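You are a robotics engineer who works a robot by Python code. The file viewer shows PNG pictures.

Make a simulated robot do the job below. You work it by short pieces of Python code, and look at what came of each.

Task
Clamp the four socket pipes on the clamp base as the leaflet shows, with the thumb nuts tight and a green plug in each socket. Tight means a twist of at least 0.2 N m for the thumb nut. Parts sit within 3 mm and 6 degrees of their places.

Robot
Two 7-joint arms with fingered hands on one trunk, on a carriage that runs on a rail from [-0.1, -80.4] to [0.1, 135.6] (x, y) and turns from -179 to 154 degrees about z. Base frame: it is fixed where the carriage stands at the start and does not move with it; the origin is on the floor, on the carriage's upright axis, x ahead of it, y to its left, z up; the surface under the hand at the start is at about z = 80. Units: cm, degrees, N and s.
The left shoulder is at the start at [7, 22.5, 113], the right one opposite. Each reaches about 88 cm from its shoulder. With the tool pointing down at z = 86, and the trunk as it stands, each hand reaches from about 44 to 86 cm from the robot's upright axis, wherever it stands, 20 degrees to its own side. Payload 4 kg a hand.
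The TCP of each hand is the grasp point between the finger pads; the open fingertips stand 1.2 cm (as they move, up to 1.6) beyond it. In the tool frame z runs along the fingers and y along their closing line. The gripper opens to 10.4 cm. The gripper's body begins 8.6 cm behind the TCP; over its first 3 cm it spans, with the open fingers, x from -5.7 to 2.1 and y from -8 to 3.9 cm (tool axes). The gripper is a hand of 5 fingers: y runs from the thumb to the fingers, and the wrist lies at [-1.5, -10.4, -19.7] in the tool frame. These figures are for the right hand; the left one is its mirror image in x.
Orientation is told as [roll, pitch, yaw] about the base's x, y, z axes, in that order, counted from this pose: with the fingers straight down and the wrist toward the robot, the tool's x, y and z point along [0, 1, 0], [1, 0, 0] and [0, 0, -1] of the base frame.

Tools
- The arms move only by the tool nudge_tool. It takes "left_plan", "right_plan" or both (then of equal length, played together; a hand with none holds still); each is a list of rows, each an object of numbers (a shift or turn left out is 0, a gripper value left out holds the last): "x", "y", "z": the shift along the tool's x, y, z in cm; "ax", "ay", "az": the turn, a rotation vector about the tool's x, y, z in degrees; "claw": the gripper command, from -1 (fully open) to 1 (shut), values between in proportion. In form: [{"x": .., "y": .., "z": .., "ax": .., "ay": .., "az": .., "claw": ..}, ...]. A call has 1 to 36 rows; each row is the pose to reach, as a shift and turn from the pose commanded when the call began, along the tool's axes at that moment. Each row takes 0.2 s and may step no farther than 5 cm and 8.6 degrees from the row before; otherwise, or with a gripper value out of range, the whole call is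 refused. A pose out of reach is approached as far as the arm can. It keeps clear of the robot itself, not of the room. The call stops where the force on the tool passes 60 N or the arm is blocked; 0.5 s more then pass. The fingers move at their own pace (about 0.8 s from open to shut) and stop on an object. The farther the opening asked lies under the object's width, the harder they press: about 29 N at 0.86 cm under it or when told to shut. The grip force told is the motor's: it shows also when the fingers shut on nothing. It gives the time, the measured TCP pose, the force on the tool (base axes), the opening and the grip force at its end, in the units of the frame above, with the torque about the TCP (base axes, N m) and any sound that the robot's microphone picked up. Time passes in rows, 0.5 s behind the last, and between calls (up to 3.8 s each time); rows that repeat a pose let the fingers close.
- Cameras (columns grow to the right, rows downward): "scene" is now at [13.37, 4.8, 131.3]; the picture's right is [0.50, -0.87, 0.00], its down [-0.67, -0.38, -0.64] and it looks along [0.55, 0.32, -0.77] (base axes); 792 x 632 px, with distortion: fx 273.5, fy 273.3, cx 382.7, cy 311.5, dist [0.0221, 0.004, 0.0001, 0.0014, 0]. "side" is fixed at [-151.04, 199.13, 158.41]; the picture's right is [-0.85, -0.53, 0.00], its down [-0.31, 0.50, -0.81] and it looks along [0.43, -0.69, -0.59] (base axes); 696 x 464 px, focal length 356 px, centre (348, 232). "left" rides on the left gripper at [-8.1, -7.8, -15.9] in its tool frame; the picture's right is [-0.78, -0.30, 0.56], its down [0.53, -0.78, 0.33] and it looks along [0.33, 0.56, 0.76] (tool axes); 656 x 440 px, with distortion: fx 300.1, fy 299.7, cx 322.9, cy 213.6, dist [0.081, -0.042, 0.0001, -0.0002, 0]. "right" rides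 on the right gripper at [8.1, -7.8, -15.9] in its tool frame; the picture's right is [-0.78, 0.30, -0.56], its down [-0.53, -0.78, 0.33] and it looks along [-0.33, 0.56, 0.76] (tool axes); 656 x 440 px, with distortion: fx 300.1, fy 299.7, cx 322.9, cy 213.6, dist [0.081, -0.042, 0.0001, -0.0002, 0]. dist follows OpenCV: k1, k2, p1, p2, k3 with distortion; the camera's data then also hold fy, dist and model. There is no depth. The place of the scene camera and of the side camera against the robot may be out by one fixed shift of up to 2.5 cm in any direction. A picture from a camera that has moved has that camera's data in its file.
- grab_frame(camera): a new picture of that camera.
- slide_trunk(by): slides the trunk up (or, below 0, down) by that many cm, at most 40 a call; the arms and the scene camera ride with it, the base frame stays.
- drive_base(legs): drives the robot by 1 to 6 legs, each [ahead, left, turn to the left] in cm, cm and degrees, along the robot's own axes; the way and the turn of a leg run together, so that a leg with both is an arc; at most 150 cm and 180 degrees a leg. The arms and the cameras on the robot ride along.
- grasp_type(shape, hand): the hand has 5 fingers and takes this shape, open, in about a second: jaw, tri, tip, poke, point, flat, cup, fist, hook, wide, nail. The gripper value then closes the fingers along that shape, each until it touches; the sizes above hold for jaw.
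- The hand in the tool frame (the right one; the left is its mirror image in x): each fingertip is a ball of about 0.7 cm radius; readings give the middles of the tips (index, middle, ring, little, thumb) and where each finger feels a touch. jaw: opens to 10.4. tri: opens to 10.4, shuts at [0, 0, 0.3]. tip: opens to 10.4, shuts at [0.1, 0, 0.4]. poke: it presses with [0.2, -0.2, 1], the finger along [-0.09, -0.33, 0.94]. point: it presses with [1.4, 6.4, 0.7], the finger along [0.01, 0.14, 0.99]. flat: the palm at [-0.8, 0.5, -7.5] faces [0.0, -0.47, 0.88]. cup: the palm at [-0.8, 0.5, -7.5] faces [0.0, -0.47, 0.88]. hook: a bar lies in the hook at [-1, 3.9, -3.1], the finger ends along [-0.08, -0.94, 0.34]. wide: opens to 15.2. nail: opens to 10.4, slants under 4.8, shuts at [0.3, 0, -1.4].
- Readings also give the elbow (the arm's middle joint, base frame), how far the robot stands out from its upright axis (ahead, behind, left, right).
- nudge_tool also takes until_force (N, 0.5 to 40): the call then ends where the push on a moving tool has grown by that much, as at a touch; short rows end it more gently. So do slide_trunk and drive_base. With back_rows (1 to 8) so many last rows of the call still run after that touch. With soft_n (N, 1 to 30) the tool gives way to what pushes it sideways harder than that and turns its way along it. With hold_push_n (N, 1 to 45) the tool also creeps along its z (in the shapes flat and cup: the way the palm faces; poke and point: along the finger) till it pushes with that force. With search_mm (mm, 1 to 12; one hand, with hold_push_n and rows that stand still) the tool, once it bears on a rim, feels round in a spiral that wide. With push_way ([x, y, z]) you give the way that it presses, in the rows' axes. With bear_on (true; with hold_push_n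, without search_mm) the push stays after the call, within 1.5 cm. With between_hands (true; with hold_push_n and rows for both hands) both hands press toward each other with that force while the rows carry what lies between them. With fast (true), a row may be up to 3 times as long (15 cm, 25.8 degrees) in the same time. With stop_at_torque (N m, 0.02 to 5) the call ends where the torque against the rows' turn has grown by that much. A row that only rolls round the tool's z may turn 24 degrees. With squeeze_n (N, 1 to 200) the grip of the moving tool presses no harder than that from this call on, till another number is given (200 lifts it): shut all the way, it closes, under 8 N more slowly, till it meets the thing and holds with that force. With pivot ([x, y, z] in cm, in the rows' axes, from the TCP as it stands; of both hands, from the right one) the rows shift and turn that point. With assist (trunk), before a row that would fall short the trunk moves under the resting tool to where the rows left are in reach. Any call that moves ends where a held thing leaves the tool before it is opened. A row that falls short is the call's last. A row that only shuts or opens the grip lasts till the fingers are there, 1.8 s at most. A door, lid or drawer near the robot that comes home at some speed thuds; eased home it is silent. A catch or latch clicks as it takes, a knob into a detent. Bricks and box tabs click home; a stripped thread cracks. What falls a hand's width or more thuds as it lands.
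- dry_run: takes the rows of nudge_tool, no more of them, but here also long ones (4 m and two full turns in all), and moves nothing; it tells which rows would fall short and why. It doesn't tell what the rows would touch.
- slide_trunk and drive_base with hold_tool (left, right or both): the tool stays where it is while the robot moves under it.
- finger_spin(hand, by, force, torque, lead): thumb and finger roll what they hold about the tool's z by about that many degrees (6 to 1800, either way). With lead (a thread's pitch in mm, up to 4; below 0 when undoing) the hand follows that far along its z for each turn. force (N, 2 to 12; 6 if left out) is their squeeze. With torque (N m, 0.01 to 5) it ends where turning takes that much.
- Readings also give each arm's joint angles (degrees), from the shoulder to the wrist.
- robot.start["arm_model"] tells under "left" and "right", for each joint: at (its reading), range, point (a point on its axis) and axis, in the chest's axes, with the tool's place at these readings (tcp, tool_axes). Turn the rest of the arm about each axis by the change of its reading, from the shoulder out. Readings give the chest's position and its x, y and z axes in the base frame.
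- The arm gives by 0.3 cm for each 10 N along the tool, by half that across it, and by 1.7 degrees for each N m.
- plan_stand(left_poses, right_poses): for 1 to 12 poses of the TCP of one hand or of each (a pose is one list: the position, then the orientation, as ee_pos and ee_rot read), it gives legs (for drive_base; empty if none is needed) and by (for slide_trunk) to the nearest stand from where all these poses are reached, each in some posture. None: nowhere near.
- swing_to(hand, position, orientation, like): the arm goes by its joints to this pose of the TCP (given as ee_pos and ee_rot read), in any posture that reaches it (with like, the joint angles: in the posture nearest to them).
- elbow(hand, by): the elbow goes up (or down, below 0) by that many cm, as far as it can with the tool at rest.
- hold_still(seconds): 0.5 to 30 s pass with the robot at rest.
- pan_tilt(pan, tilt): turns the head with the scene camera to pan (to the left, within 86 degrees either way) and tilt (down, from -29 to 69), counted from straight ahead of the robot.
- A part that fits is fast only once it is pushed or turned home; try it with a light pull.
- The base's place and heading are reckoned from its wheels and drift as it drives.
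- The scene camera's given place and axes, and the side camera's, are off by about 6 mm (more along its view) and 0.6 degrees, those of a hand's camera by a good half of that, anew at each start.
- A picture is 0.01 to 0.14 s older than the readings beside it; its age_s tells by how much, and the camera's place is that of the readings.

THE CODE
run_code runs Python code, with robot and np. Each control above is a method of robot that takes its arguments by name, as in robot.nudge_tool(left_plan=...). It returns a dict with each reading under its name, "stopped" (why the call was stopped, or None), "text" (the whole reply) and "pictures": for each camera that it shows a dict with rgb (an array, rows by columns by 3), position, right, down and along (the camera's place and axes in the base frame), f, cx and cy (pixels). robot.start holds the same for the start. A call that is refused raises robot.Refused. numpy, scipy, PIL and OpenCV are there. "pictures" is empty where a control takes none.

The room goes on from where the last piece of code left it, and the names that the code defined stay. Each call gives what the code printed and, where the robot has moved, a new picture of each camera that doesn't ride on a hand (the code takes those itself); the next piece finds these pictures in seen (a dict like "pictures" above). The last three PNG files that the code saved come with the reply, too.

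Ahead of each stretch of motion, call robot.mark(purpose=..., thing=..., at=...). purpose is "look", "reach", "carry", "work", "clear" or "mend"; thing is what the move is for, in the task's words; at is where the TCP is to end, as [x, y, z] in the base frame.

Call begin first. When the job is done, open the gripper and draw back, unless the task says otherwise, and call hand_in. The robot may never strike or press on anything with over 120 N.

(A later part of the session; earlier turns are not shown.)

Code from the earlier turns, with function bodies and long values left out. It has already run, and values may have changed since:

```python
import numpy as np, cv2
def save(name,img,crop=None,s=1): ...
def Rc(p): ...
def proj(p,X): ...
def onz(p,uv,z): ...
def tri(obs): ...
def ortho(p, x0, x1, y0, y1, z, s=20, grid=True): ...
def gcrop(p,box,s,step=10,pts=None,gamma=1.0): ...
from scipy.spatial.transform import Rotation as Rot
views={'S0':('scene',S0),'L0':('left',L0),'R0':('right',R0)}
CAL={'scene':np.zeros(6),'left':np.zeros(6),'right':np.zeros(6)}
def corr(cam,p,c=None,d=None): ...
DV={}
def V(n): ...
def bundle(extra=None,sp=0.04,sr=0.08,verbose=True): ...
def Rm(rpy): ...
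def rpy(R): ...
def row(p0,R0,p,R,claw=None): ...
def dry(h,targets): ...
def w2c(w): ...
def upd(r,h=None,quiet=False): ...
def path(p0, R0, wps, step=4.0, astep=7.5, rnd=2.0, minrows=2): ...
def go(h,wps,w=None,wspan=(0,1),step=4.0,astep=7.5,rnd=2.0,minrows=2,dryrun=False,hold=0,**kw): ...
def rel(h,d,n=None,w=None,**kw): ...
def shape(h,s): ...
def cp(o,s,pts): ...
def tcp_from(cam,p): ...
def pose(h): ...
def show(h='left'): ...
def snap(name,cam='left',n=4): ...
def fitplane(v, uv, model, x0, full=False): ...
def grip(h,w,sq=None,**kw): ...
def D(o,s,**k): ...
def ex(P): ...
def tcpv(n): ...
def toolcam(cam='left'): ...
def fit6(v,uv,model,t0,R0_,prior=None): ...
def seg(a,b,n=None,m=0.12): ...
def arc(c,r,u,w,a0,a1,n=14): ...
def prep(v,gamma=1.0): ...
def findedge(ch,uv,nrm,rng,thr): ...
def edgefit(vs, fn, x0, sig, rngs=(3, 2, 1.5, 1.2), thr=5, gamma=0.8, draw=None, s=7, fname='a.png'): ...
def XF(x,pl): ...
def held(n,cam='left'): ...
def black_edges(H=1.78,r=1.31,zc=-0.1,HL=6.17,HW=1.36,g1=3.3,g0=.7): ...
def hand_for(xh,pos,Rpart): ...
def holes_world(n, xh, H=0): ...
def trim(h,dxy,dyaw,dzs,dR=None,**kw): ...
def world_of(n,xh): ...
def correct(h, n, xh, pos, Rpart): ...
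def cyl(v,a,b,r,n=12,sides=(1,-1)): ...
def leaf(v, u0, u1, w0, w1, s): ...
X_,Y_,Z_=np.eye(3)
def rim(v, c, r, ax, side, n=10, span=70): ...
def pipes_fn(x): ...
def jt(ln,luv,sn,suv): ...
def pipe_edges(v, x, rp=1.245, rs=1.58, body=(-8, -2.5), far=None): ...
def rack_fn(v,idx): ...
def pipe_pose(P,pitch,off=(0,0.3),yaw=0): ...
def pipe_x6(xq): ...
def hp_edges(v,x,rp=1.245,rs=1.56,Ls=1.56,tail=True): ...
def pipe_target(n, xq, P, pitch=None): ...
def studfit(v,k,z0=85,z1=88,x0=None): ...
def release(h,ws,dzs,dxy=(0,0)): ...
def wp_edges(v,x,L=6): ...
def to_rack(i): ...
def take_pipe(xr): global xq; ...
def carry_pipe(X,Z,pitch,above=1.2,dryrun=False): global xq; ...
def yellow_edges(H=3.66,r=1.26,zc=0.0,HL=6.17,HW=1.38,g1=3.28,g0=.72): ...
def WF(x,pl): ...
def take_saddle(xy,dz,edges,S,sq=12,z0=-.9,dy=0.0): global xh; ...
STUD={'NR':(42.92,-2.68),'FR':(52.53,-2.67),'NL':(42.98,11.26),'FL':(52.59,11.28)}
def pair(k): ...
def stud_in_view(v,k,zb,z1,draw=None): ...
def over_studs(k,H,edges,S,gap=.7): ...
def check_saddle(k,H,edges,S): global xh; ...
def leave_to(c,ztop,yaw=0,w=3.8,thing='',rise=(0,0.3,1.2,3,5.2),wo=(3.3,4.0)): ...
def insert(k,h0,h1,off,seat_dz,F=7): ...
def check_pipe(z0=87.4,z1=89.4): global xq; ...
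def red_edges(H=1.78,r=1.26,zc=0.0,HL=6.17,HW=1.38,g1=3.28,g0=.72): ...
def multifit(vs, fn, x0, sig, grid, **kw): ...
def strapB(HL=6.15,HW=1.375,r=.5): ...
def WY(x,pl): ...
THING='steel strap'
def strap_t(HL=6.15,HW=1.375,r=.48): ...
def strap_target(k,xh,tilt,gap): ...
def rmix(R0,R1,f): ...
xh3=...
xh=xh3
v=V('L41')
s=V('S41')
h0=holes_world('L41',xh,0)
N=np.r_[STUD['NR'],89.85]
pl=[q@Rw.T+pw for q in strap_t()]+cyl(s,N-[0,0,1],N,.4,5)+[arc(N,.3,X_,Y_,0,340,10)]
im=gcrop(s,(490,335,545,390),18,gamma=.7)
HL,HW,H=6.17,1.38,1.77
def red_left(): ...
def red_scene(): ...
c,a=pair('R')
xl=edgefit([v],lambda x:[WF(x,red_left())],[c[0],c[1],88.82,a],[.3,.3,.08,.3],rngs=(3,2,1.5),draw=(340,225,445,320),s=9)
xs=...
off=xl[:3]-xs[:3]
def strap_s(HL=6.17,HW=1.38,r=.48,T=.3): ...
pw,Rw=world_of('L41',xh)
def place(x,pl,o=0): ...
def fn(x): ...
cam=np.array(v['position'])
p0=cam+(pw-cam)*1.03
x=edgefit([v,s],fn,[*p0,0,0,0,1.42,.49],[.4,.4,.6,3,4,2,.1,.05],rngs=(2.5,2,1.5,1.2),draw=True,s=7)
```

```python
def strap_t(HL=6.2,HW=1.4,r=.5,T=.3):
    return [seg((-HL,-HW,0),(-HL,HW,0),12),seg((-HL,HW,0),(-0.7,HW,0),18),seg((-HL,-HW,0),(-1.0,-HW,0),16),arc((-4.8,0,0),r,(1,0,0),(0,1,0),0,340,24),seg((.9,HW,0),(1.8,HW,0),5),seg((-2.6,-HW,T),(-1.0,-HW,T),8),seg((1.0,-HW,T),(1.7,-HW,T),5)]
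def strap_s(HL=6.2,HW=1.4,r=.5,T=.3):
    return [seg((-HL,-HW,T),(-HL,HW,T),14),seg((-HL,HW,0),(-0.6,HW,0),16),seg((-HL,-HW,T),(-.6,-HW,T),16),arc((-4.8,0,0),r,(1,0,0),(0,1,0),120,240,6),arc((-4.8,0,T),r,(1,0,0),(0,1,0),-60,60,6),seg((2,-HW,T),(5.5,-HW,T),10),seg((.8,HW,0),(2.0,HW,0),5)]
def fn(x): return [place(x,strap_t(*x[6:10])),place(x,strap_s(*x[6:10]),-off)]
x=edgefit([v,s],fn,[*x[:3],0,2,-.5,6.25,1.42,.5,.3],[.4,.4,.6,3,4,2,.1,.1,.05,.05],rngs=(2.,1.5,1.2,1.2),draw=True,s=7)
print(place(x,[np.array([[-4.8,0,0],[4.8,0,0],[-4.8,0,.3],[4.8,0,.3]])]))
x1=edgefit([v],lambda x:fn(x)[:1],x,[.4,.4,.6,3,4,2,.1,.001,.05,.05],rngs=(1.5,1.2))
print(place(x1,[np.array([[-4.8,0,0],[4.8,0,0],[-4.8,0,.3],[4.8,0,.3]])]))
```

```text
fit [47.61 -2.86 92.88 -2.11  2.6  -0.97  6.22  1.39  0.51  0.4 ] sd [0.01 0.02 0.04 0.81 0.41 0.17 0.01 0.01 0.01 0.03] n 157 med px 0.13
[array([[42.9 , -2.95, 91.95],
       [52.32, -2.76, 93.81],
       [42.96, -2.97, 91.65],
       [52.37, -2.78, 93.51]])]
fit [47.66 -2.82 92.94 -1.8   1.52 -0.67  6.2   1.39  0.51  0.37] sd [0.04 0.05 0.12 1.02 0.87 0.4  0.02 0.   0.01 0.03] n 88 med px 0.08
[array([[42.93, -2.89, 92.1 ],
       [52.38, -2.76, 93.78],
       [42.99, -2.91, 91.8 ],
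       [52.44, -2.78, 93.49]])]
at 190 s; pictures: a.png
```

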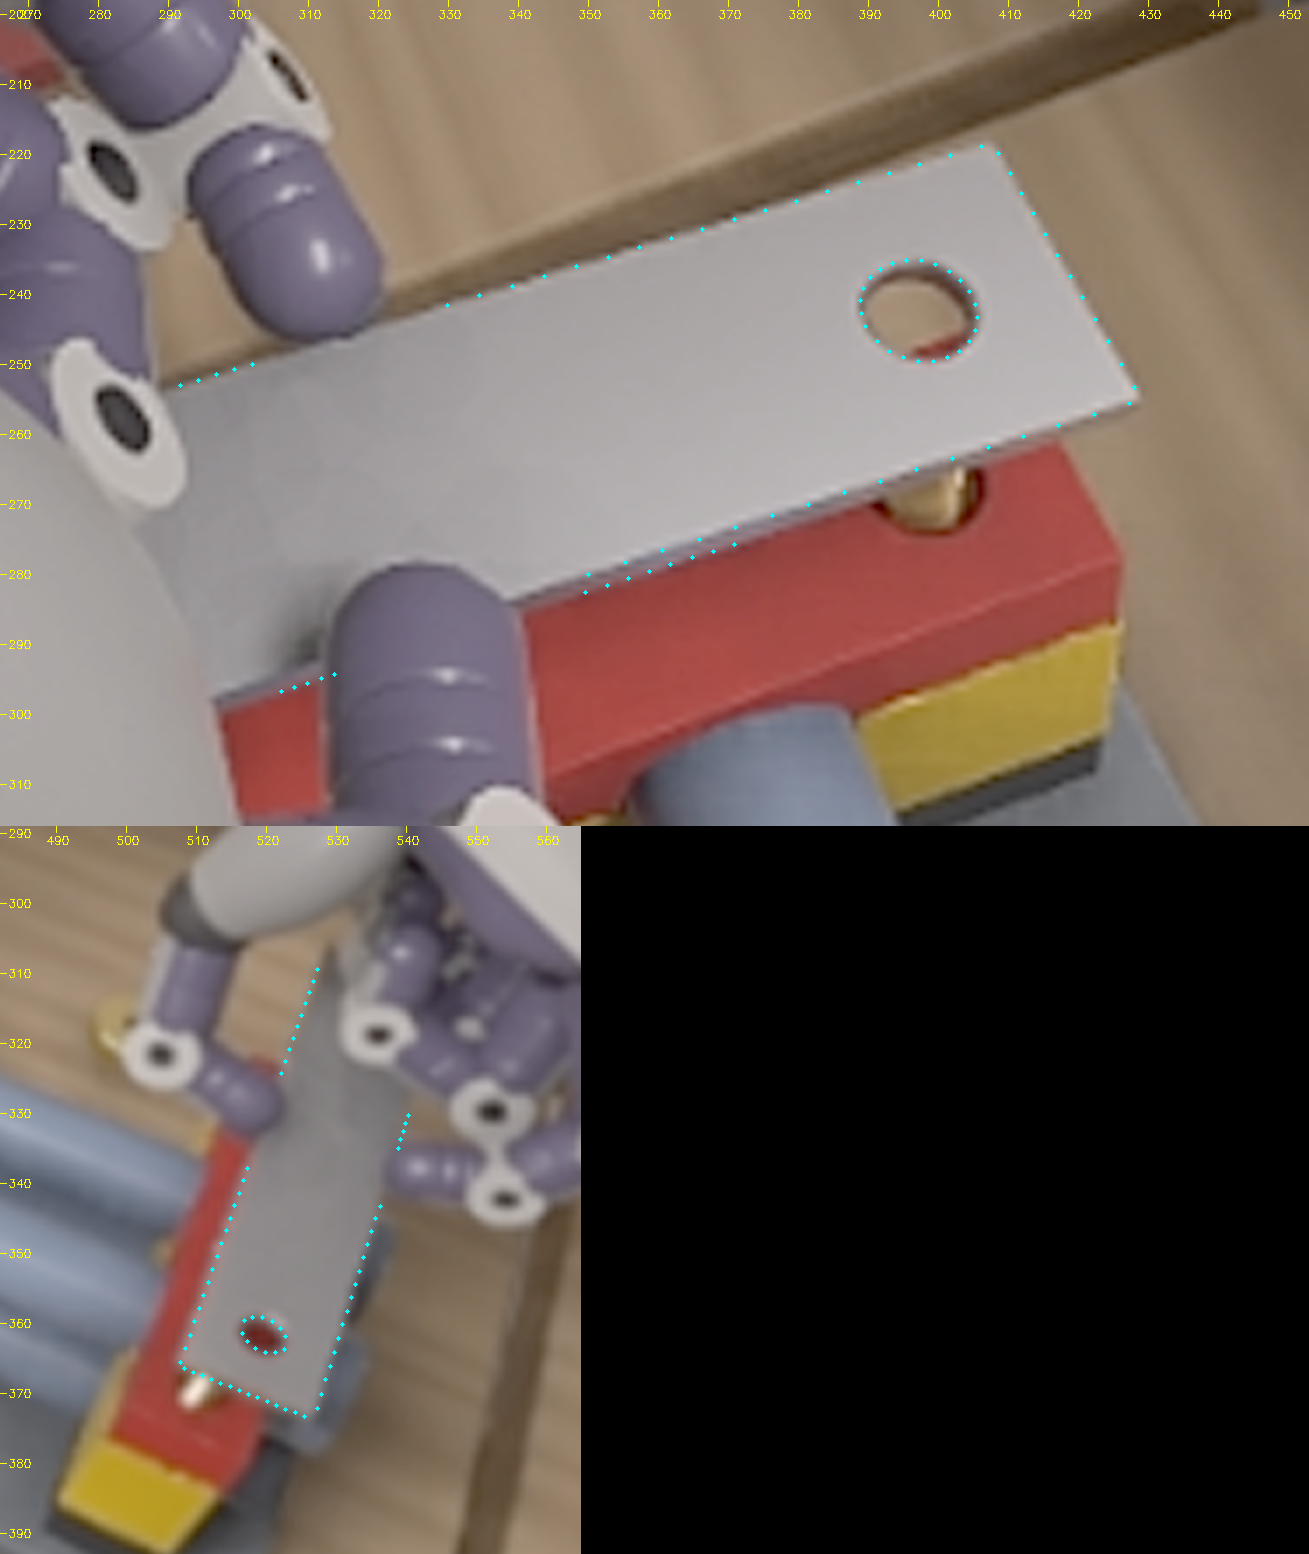

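```python
def to_tool(n,pw,Rw):
    v=V(n); t=toolcam(views[n][0]); A=Rc(v).T@Rc(t)
    return np.r_[A.T@(pw-v['position'])+t['position'],np.degrees(Rot.from_matrix(A.T@Rw).as_rotvec())]
xm=x*.7+x1*.3
xh=to_tool('L41',xm[:3],Rw@Rot.from_rotvec(np.radians(xm[3:6])).as_matrix()); print(xh)
Rp=Rm([0,0,-90+a])@Rot.from_euler('y',4,degrees=True).as_matrix()
near=np.array([43.04,-2.65,89.85+.35+.3])
pt,Rt=correct('left','L41',xh,near+Rp@[4.8,0,0],Rp); print(pt,rpy(Rt))
r=go('left',[(pt+[0,0,.5],Rt),(pt,Rt)],step=.7,astep=3,rnd=.3,hold=1,until_force=5)
def strap_check(nl,ns,k):
    global xh
    v=snap(nl,n=8); s=snap(ns,'scene',8); c,a=pair(k)
    xl=edgefit([v],lambda x:[WF(x,red_left())],[c[0],c[1],88.8,a],[.3,.3,.03,.2],rngs=(3,2,1.5))
    xs=edgefit([s],lambda x:[WF(x,red_scene())],[c[0],c[1],88.8,a],[.3,.3,.02,.1],rngs=(3,2,1.5))
    off=xl[:3]-xs[:3]; pw,Rw=world_of(nl,xh); S=(6.2,1.395,.51,.37)
    def place(x,pl,o=0):
        Rr=Rw@Rot.from_rotvec(np.radians(x[3:6])).as_matrix(); return [q@Rr.T+x[:3]+o for q in pl]
    x=edgefit([v,s],lambda x:[place(x,strap_t(*S)),place(x,strap_s(*S),-off)],[*pw,0,0,0],[.3,.3,.3,2,3,1.5],rngs=(3,2.,1.5,1.2),draw=True,s=6)
    xh=to_tool(nl,x[:3],Rw@Rot.from_rotvec(np.radians(x[3:6])).as_matrix()); print('xh',xh)
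    hh=place(x,[np.array([[-4.8,0,0],[4.8,0,0],[-4.8,0,.35],[4.8,0,.35]])])[0]; print(hh,'saddle',xl)
    u=proj(v,hh[0])[0].astype(int); A=gcrop(v,(u[0]-20,u[1]-20,u[0]+20,u[1]+20),15,gamma=.7)
    u=proj(s,hh[0]-off)[0].astype(int); B=gcrop(s,(u[0]-12,u[1]-12,u[0]+12,u[1]+12),25,gamma=.7)
    save('b.png',np.hstack([A,B])); return hh,xl
hh,xl=strap_check('L42','S42','R')
```

```text
[-0.26 -0.13 -0.84 -1.74 33.27 -0.17]
[47.64 -2.74 89.97] [-29.28   1.64 -90.48]
t 191.3 stop: None | pos [47.48, -2.72, 89.92] rot [-29.5, 1.8, -90.3] F [0.0, -0.4, -0.8] T [0.0, 0.0, 0.04] w 2.13 grip 5.2
fit [47.84 -2.65 88.8   0.04] sd [0.01 0.02 0.03 0.19] n 34 med px 0.18
fit [47.73 -2.74 88.8   0.07] sd [0.02 0.02 0.02 0.1 ] n 29 med px 0.06
fit [47.74 -2.6  90.81 -1.15 -0.2   0.05] sd [0.01 0.01 0.03 0.35 0.37 0.15] n 152 med px 0.08
xh [-0.26 -0.15 -0.84 -2.84 33.08  0.21]
[[42.95 -2.6  90.51]
 [52.53 -2.59 91.11]
 [42.97 -2.61 90.16]
 [52.55 -2.59 90.76]] saddle [47.84 -2.65 88.8   0.04]
at 191 s; pictures: scene, side, a.png, b.png
```

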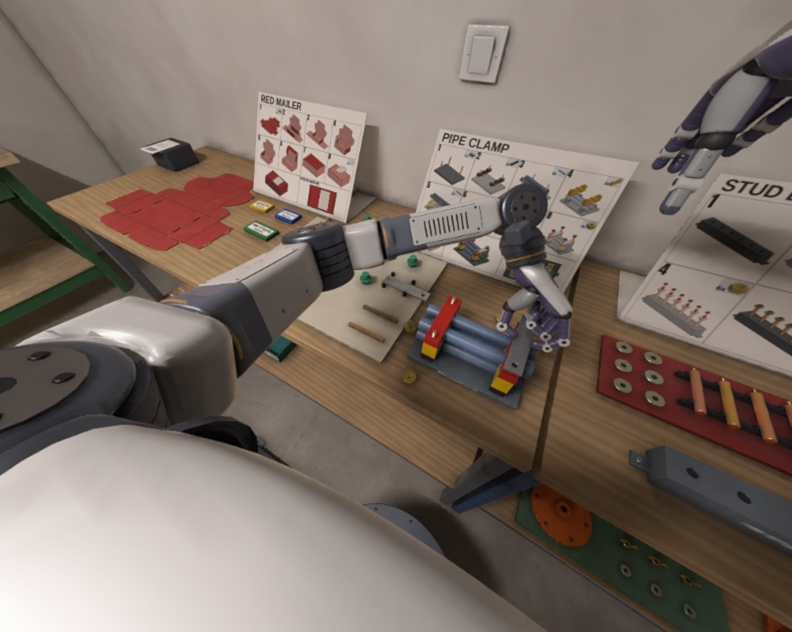

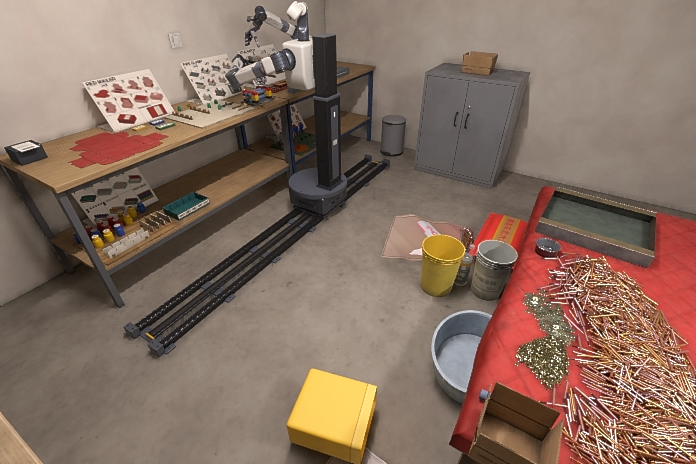

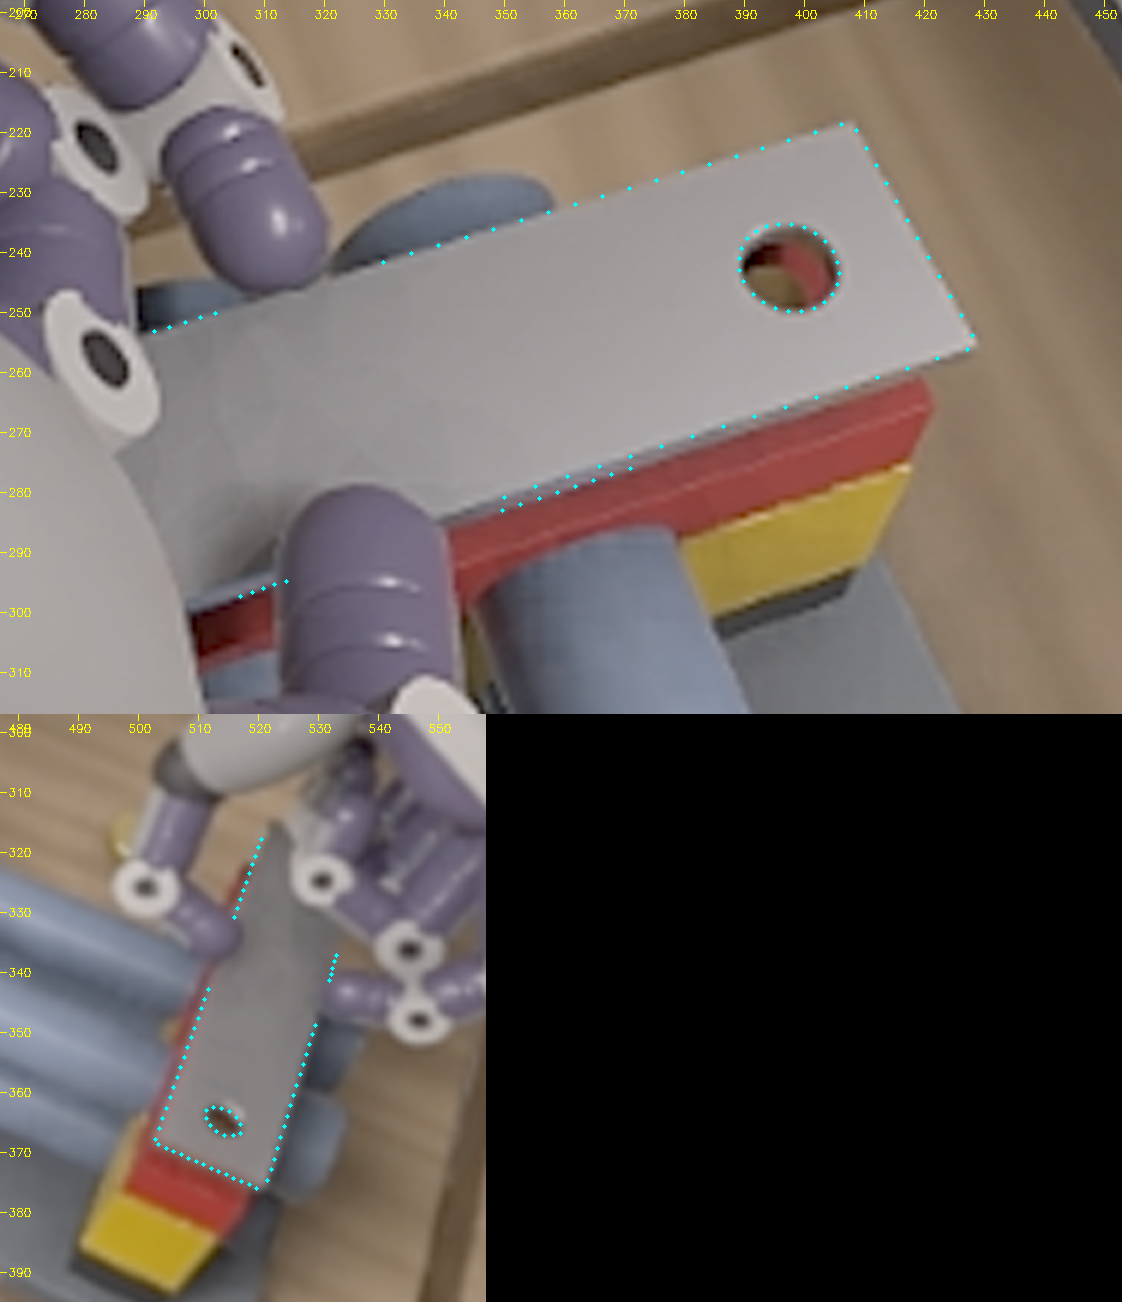

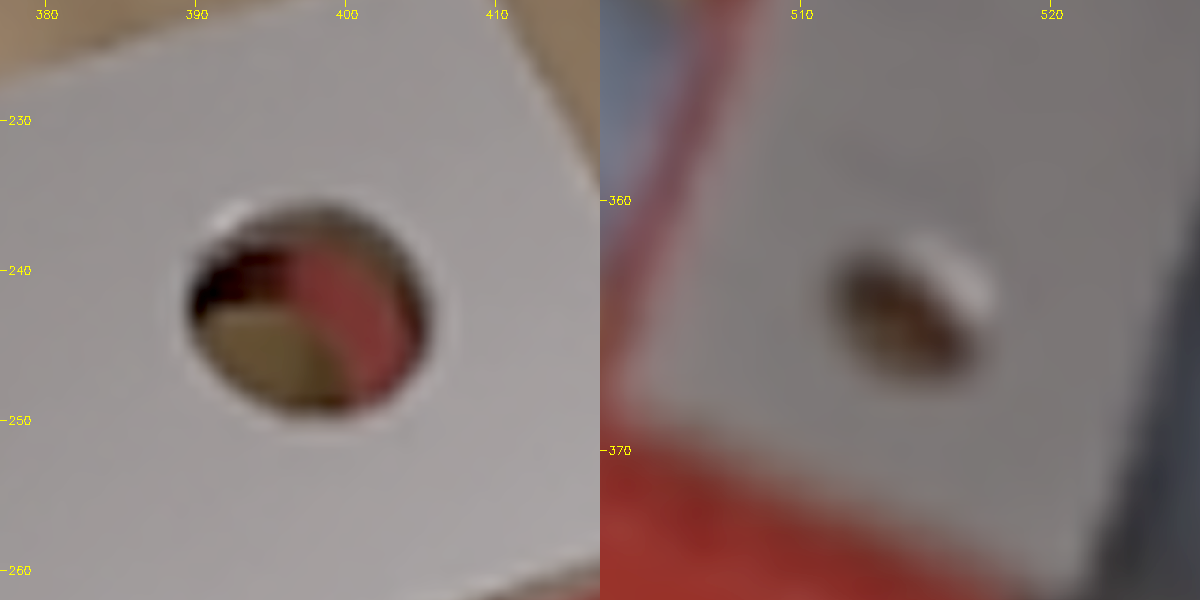

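```python
v=V('L42'); ims=[]
for N in [np.array([43.03,-2.66,89.85]),np.array([43.10,-2.6,89.85])]:
    pl=[arc(N,.3,X_,Y_,0,340,18),arc(N-[0,0,.1],.4,X_,Y_,0,340,18),arc(N-[0,0,1.05],.57,X_,Y_,0,340,18)]
    im=gcrop(v,(382,230,412,260),22,gamma=.6)
    for q,col in zip(pl,[(0,255,255),(255,255,0),(0,255,0)]):
        for u,w in proj(v,q): cv2.circle(im,(int(round((u-382)*22)),int(round((w-230)*22))),2,col,-1)
    ims.append(im)
save('a.png',np.hstack(ims))
```

```text
at 191 s; pictures: a.png
```

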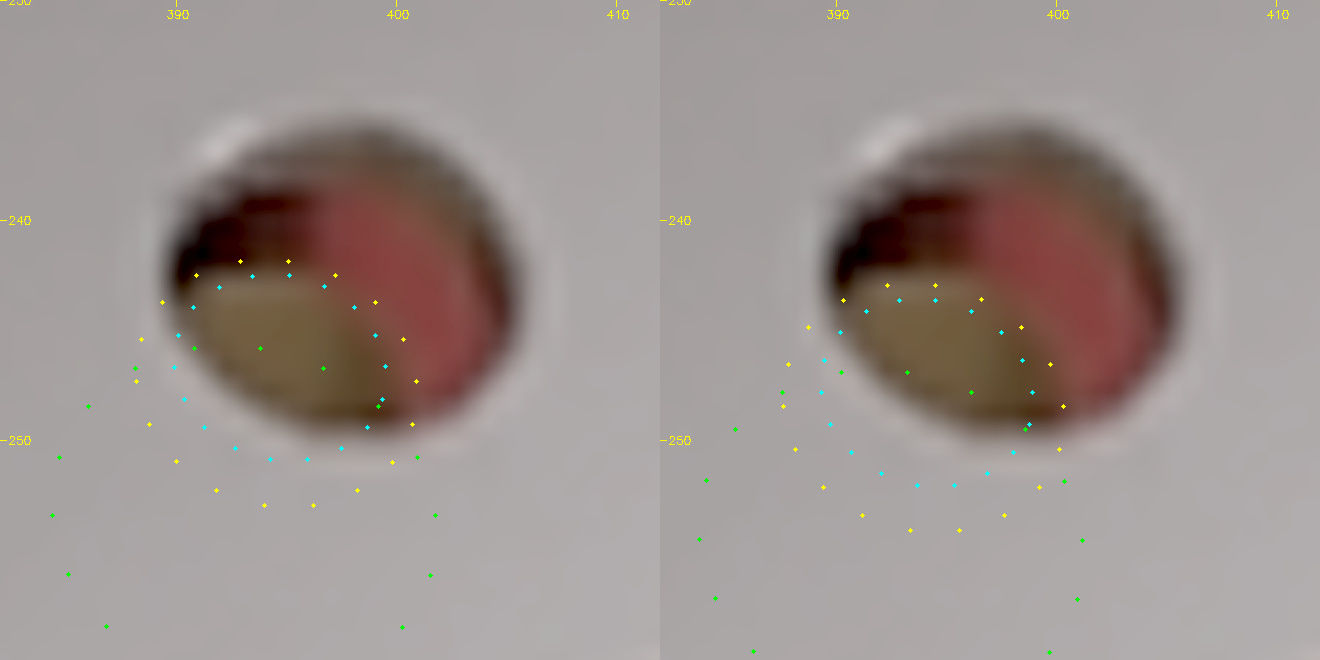

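```python
r=trim('left',[.11,-.05],0,[-.1,-.4,-.7,-1.0,-1.3],until_force=4); print(r.get('left_touch'))
hh,xl=strap_check('L43','S43','R')
```

```text
t 192.8 stop: None | pos [47.73, -2.85, 88.66] rot [-29.5, 1.8, -90.3] F [0.5, 2.1, -1.4] T [-0.01, 0.0, 0.0] w 2.12 grip 4.9
[[0.15, 1.29, -0.83], None, None, None, [0.2, -1.5, -0.71]]
fit [47.72 -2.69 88.8   0.04] sd [0.02 0.02 0.03 0.19] n 24 med px 0.09
fit [47.72 -2.74 88.8   0.07] sd [0.02 0.02 0.02 0.1 ] n 26 med px 0.06
fit [47.76 -2.75 89.59  1.73  0.07 -0.17] sd [0.01 0.01 0.04 0.39 0.39 0.16] n 151 med px 0.14
xh [-0.28 -0.12 -0.81 -1.21 33.14 -0.45]
[[42.97 -2.78 89.29]
 [52.55 -2.72 89.9 ]
 [43.   -2.78 88.94]
 [52.58 -2.72 89.55]] saddle [47.72 -2.69 88.8   0.04]
at 193 s; pictures: scene, side, a.png, b.png
```

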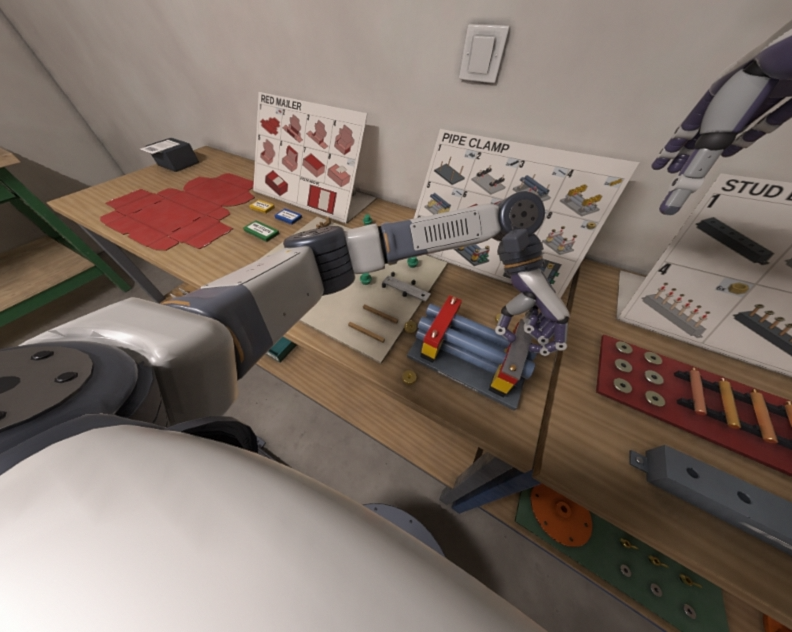

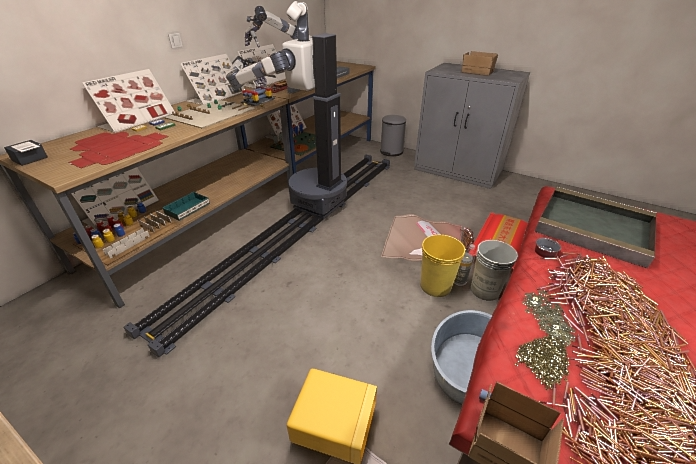

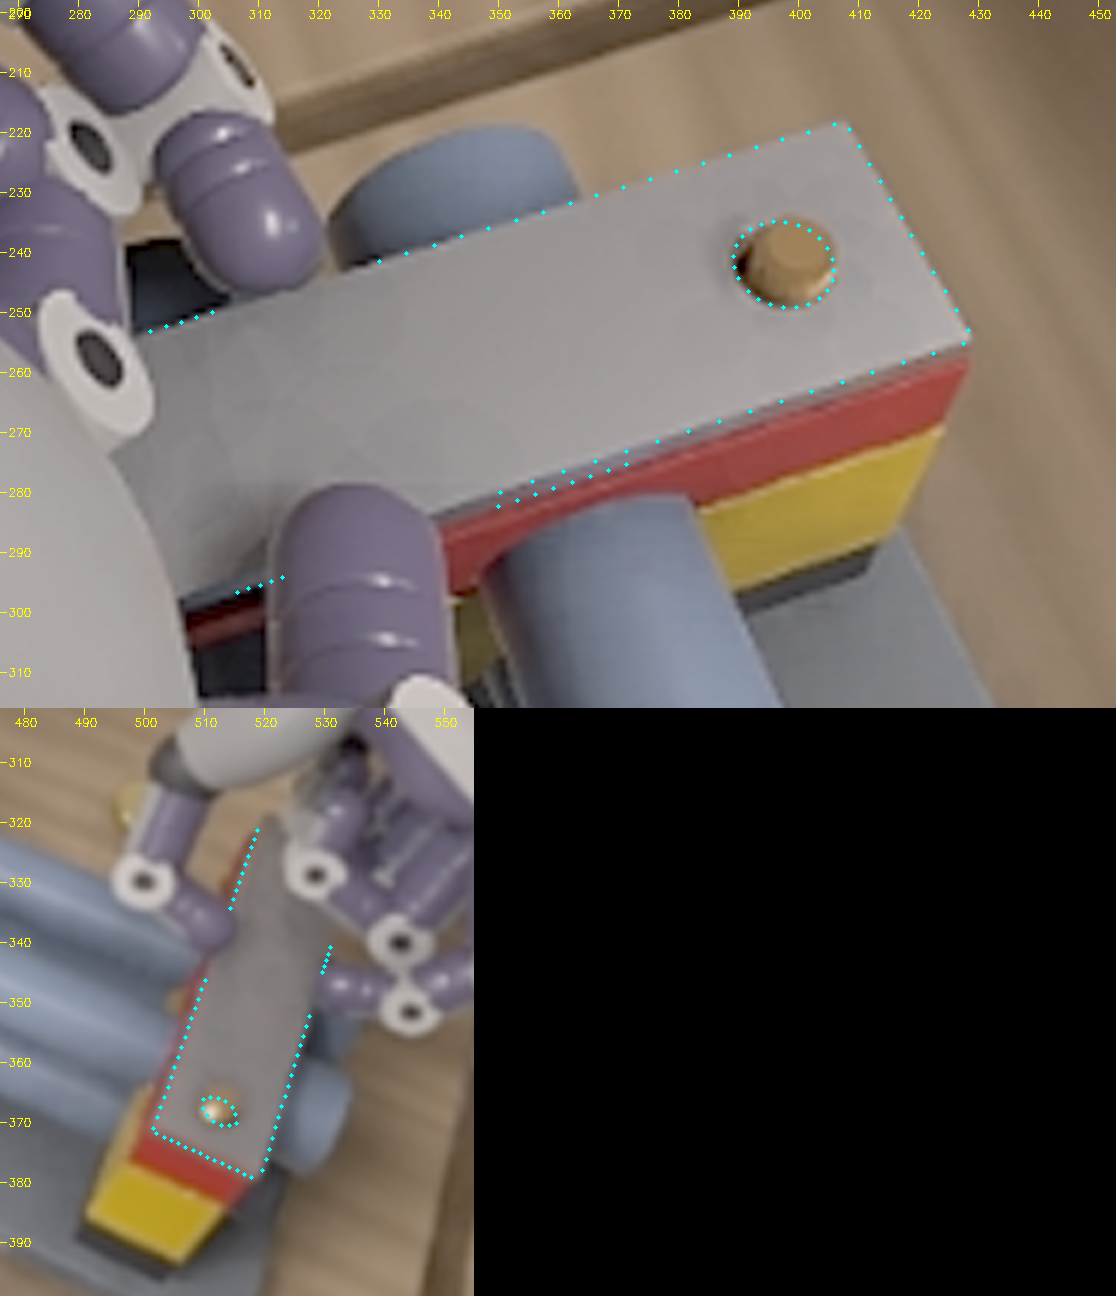

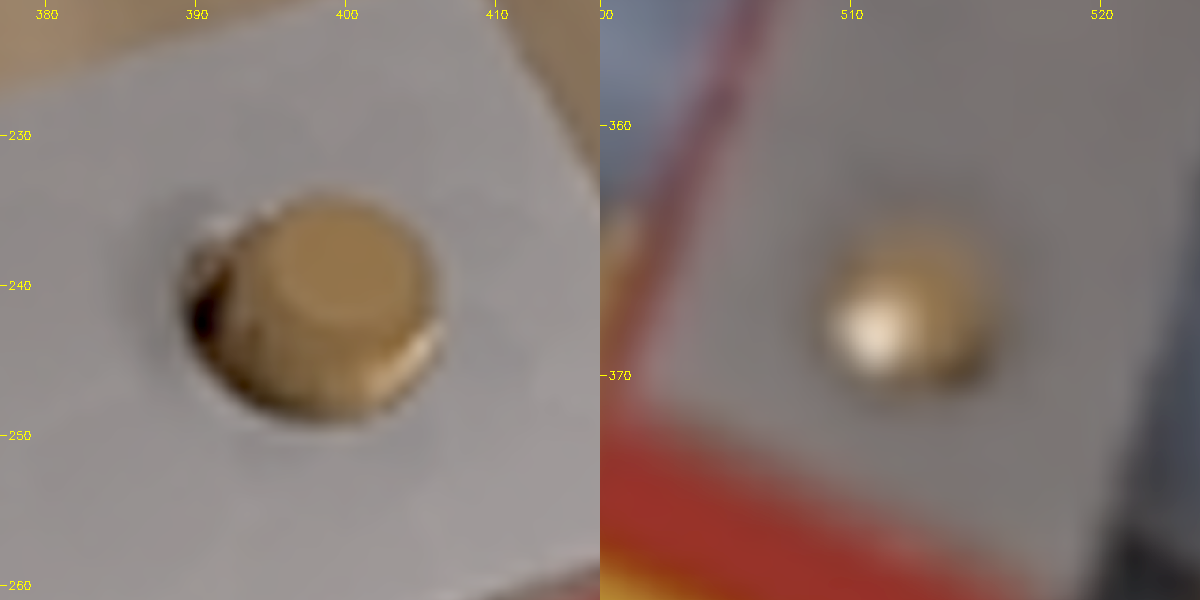

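```python
robot.mark(purpose='clear',thing=THING,at=[47.7,-2.8,92.0])
r=release('left',[3.3,3.9,3.9,3.9,3.9],[0,0,.6,1.8,3.2])
v=snap('L44',n=6); s=snap('S44','scene',8); show()
save('a.png',gcrop(v,(250,150,500,350),5,gamma=.7))
u=proj(s,[47.7,-2.7,89])[0].astype(int); A=gcrop(s,(u[0]-40,u[1]-50,u[0]+40,u[1]+45),8,gamma=0.7)
u=proj(s,[57.8,24.4,82])[0].astype(int); B=gcrop(s,(u[0]-35,u[1]-27,u[0]+35,u[1]+27),14,gamma=0.9)
save('b.png',np.hstack([A[:756],B[:756]]))
for n in views:
    if views[n][0]=='left':
        w=V(n); d=np.array([57.8,24.4,82])-w['position']
        if d@w['along']>0:
            u=proj(w,[57.8,24.4,82])[0]
            if 0<u[0]<656 and 0<u[1]<440: print(n,np.round(u),np.round(w['position'],0),round(np.linalg.norm(d)))
```

```text
t 195.1 stop: None | pos [47.64, -2.91, 91.92] rot [-29.5, 1.9, -90.4] F [-0.2, 1.4, -0.1] T [0.01, -0.01, 0.01] w 3.81 grip 0.0
settled [47.65 -3.01 91.9 ] [-29.41   1.99 -90.36]
L0 [514. 217.] [ 41.  31. 132.] 53
L6 [347. 381.] [ 40.  28. 113.] 36
L10 [205. 111.] [ 36.  69. 102.] 54
L11 [181.  87.] [36. 69. 98.] 52
L18 [229. 276.] [ 38.  -4. 109.] 44
L19 [165. 267.] [ 38.  -4. 100.] 39
L20 [161. 265.] [ 38.  -4. 100.] 39
L21 [211. 275.] [ 38.  -4. 106.] 42
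Lr1 [611. 132.] [48. 43. 99.] 27
Lg [187. 209.] [36. 47. 98.] 36
Lc [212. 290.] [ 46.  -4. 110.] 41
L22 [149. 292.] [ 46.  -3. 102.] 36
L23 [200. 287.] [ 46.  -3. 108.] 40
L24 [218. 185.] [ 36.  53. 103.] 41
Lrel [362. 388.] [ 41.   6. 108.] 36
La [211. 215.] [ 36.  47. 101.] 37
L28 [229. 278.] [ 38.  -4. 108.] 43
L31 [216. 284.] [ 46.  -4. 109.] 41
L32 [362. 388.] [ 41.   6. 108.] 36
at 195 s; pictures: scene, side, a.png, b.png
```

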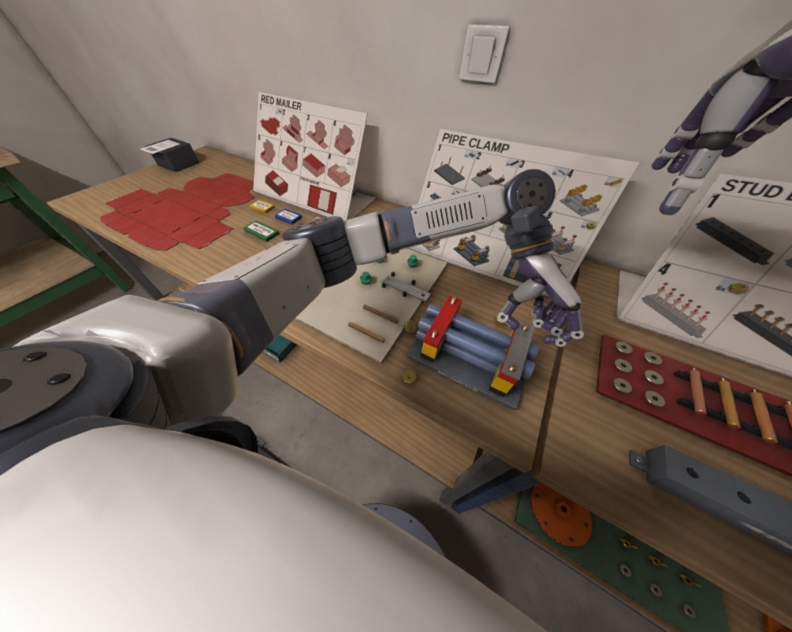

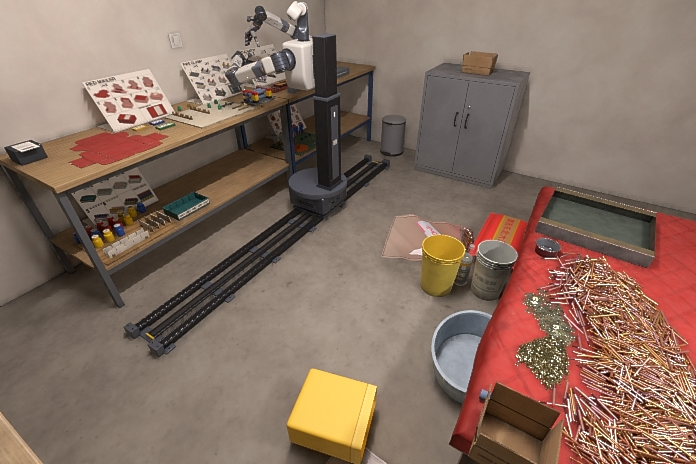

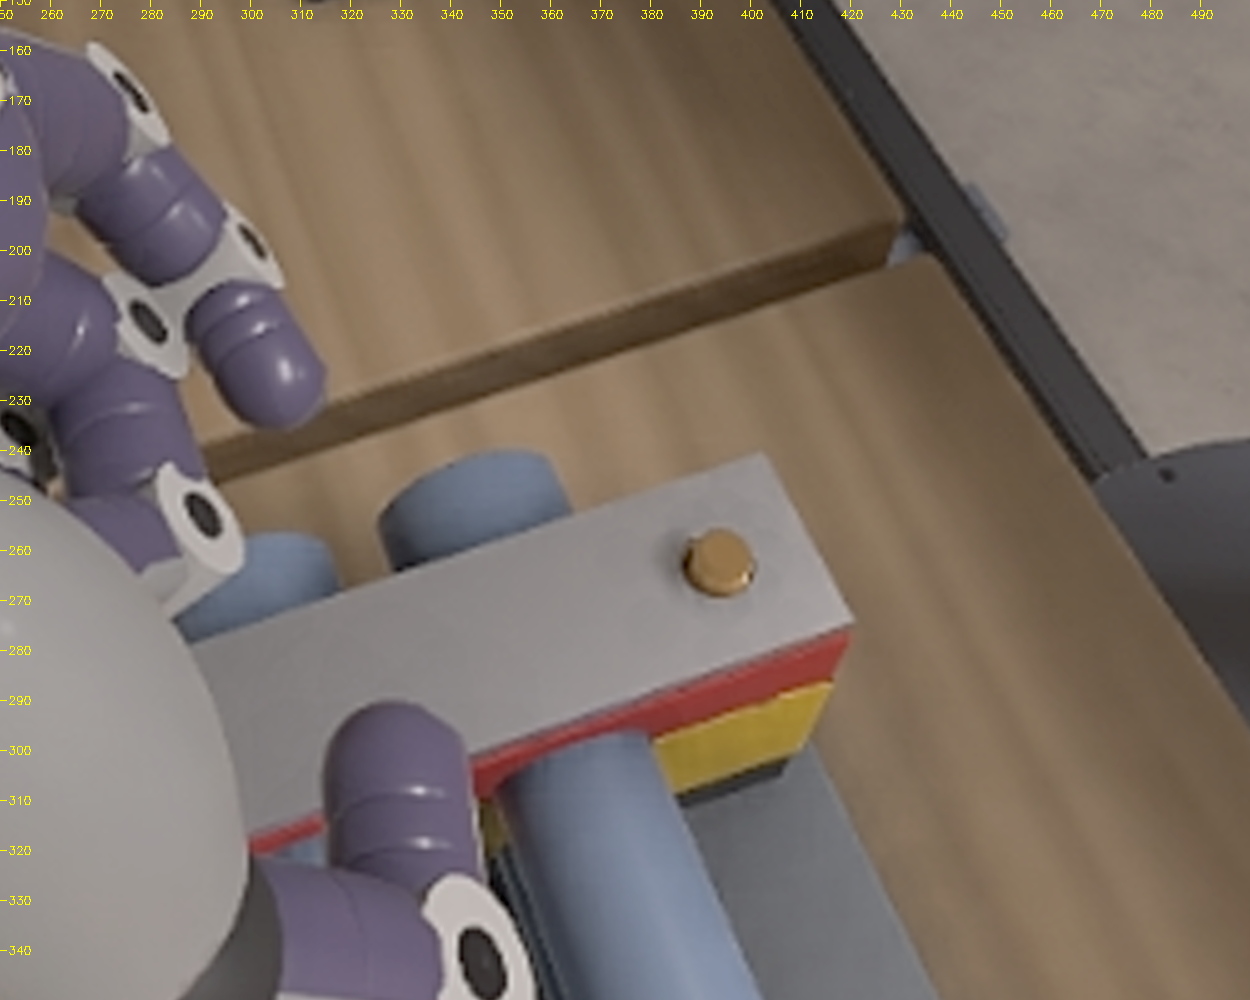

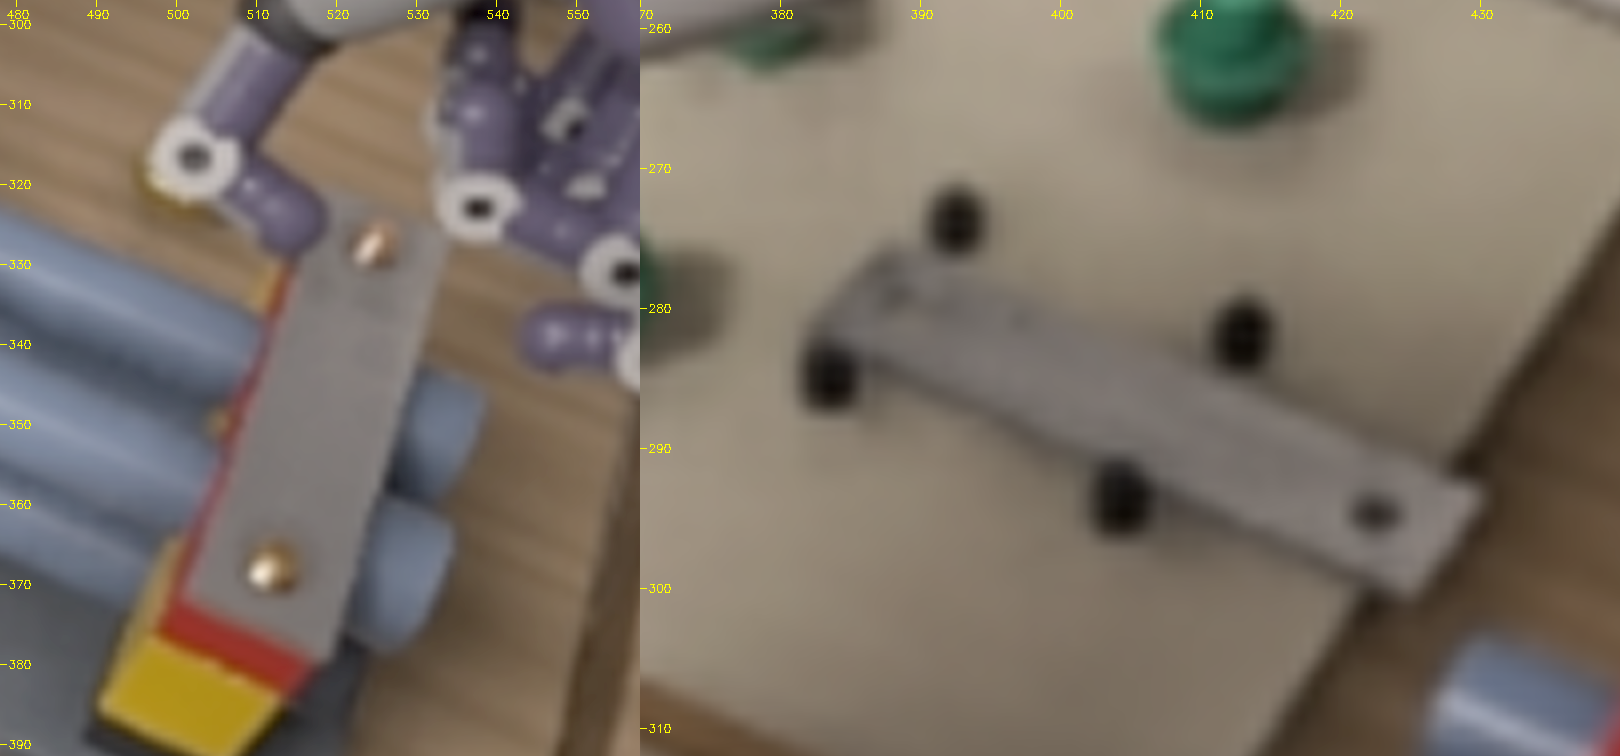

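```python
ims=[]
for n,hw,hh_ in [('Lr1',70,75),('L32',70,50),('La',60,45),('L22',70,50)]:
    w=V(n); u=proj(w,[57.8,24.4,82])[0].astype(int)
    im=gcrop(w,(u[0]-hw,u[1]-hh_,u[0]+hw,u[1]+hh_),5.5,gamma=.8); ims.append(cv2.resize(im,(770,int(770*im.shape[0]/im.shape[1]))))
def grid2(ims):
    rows=[]
    for i in range(0,len(ims),2):
        H=max(q.shape[0] for q in ims[i:i+2]); rows.append(np.hstack([np.pad(q,((0,H-q.shape[0]),(0,0),(0,0))) for q in ims[i:i+2]]))
    W=max(q.shape[1] for q in rows); return np.vstack([np.pad(q,((0,0),(0,W-q.shape[1]),(0,0))) for q in rows])
save('a.png',grid2(ims))
w=V('L34'); save('b.png',gcrop(w,(300,370,460,440),8,gamma=.8))
```

```text
at 195 s; pictures: a.png, b.png
```

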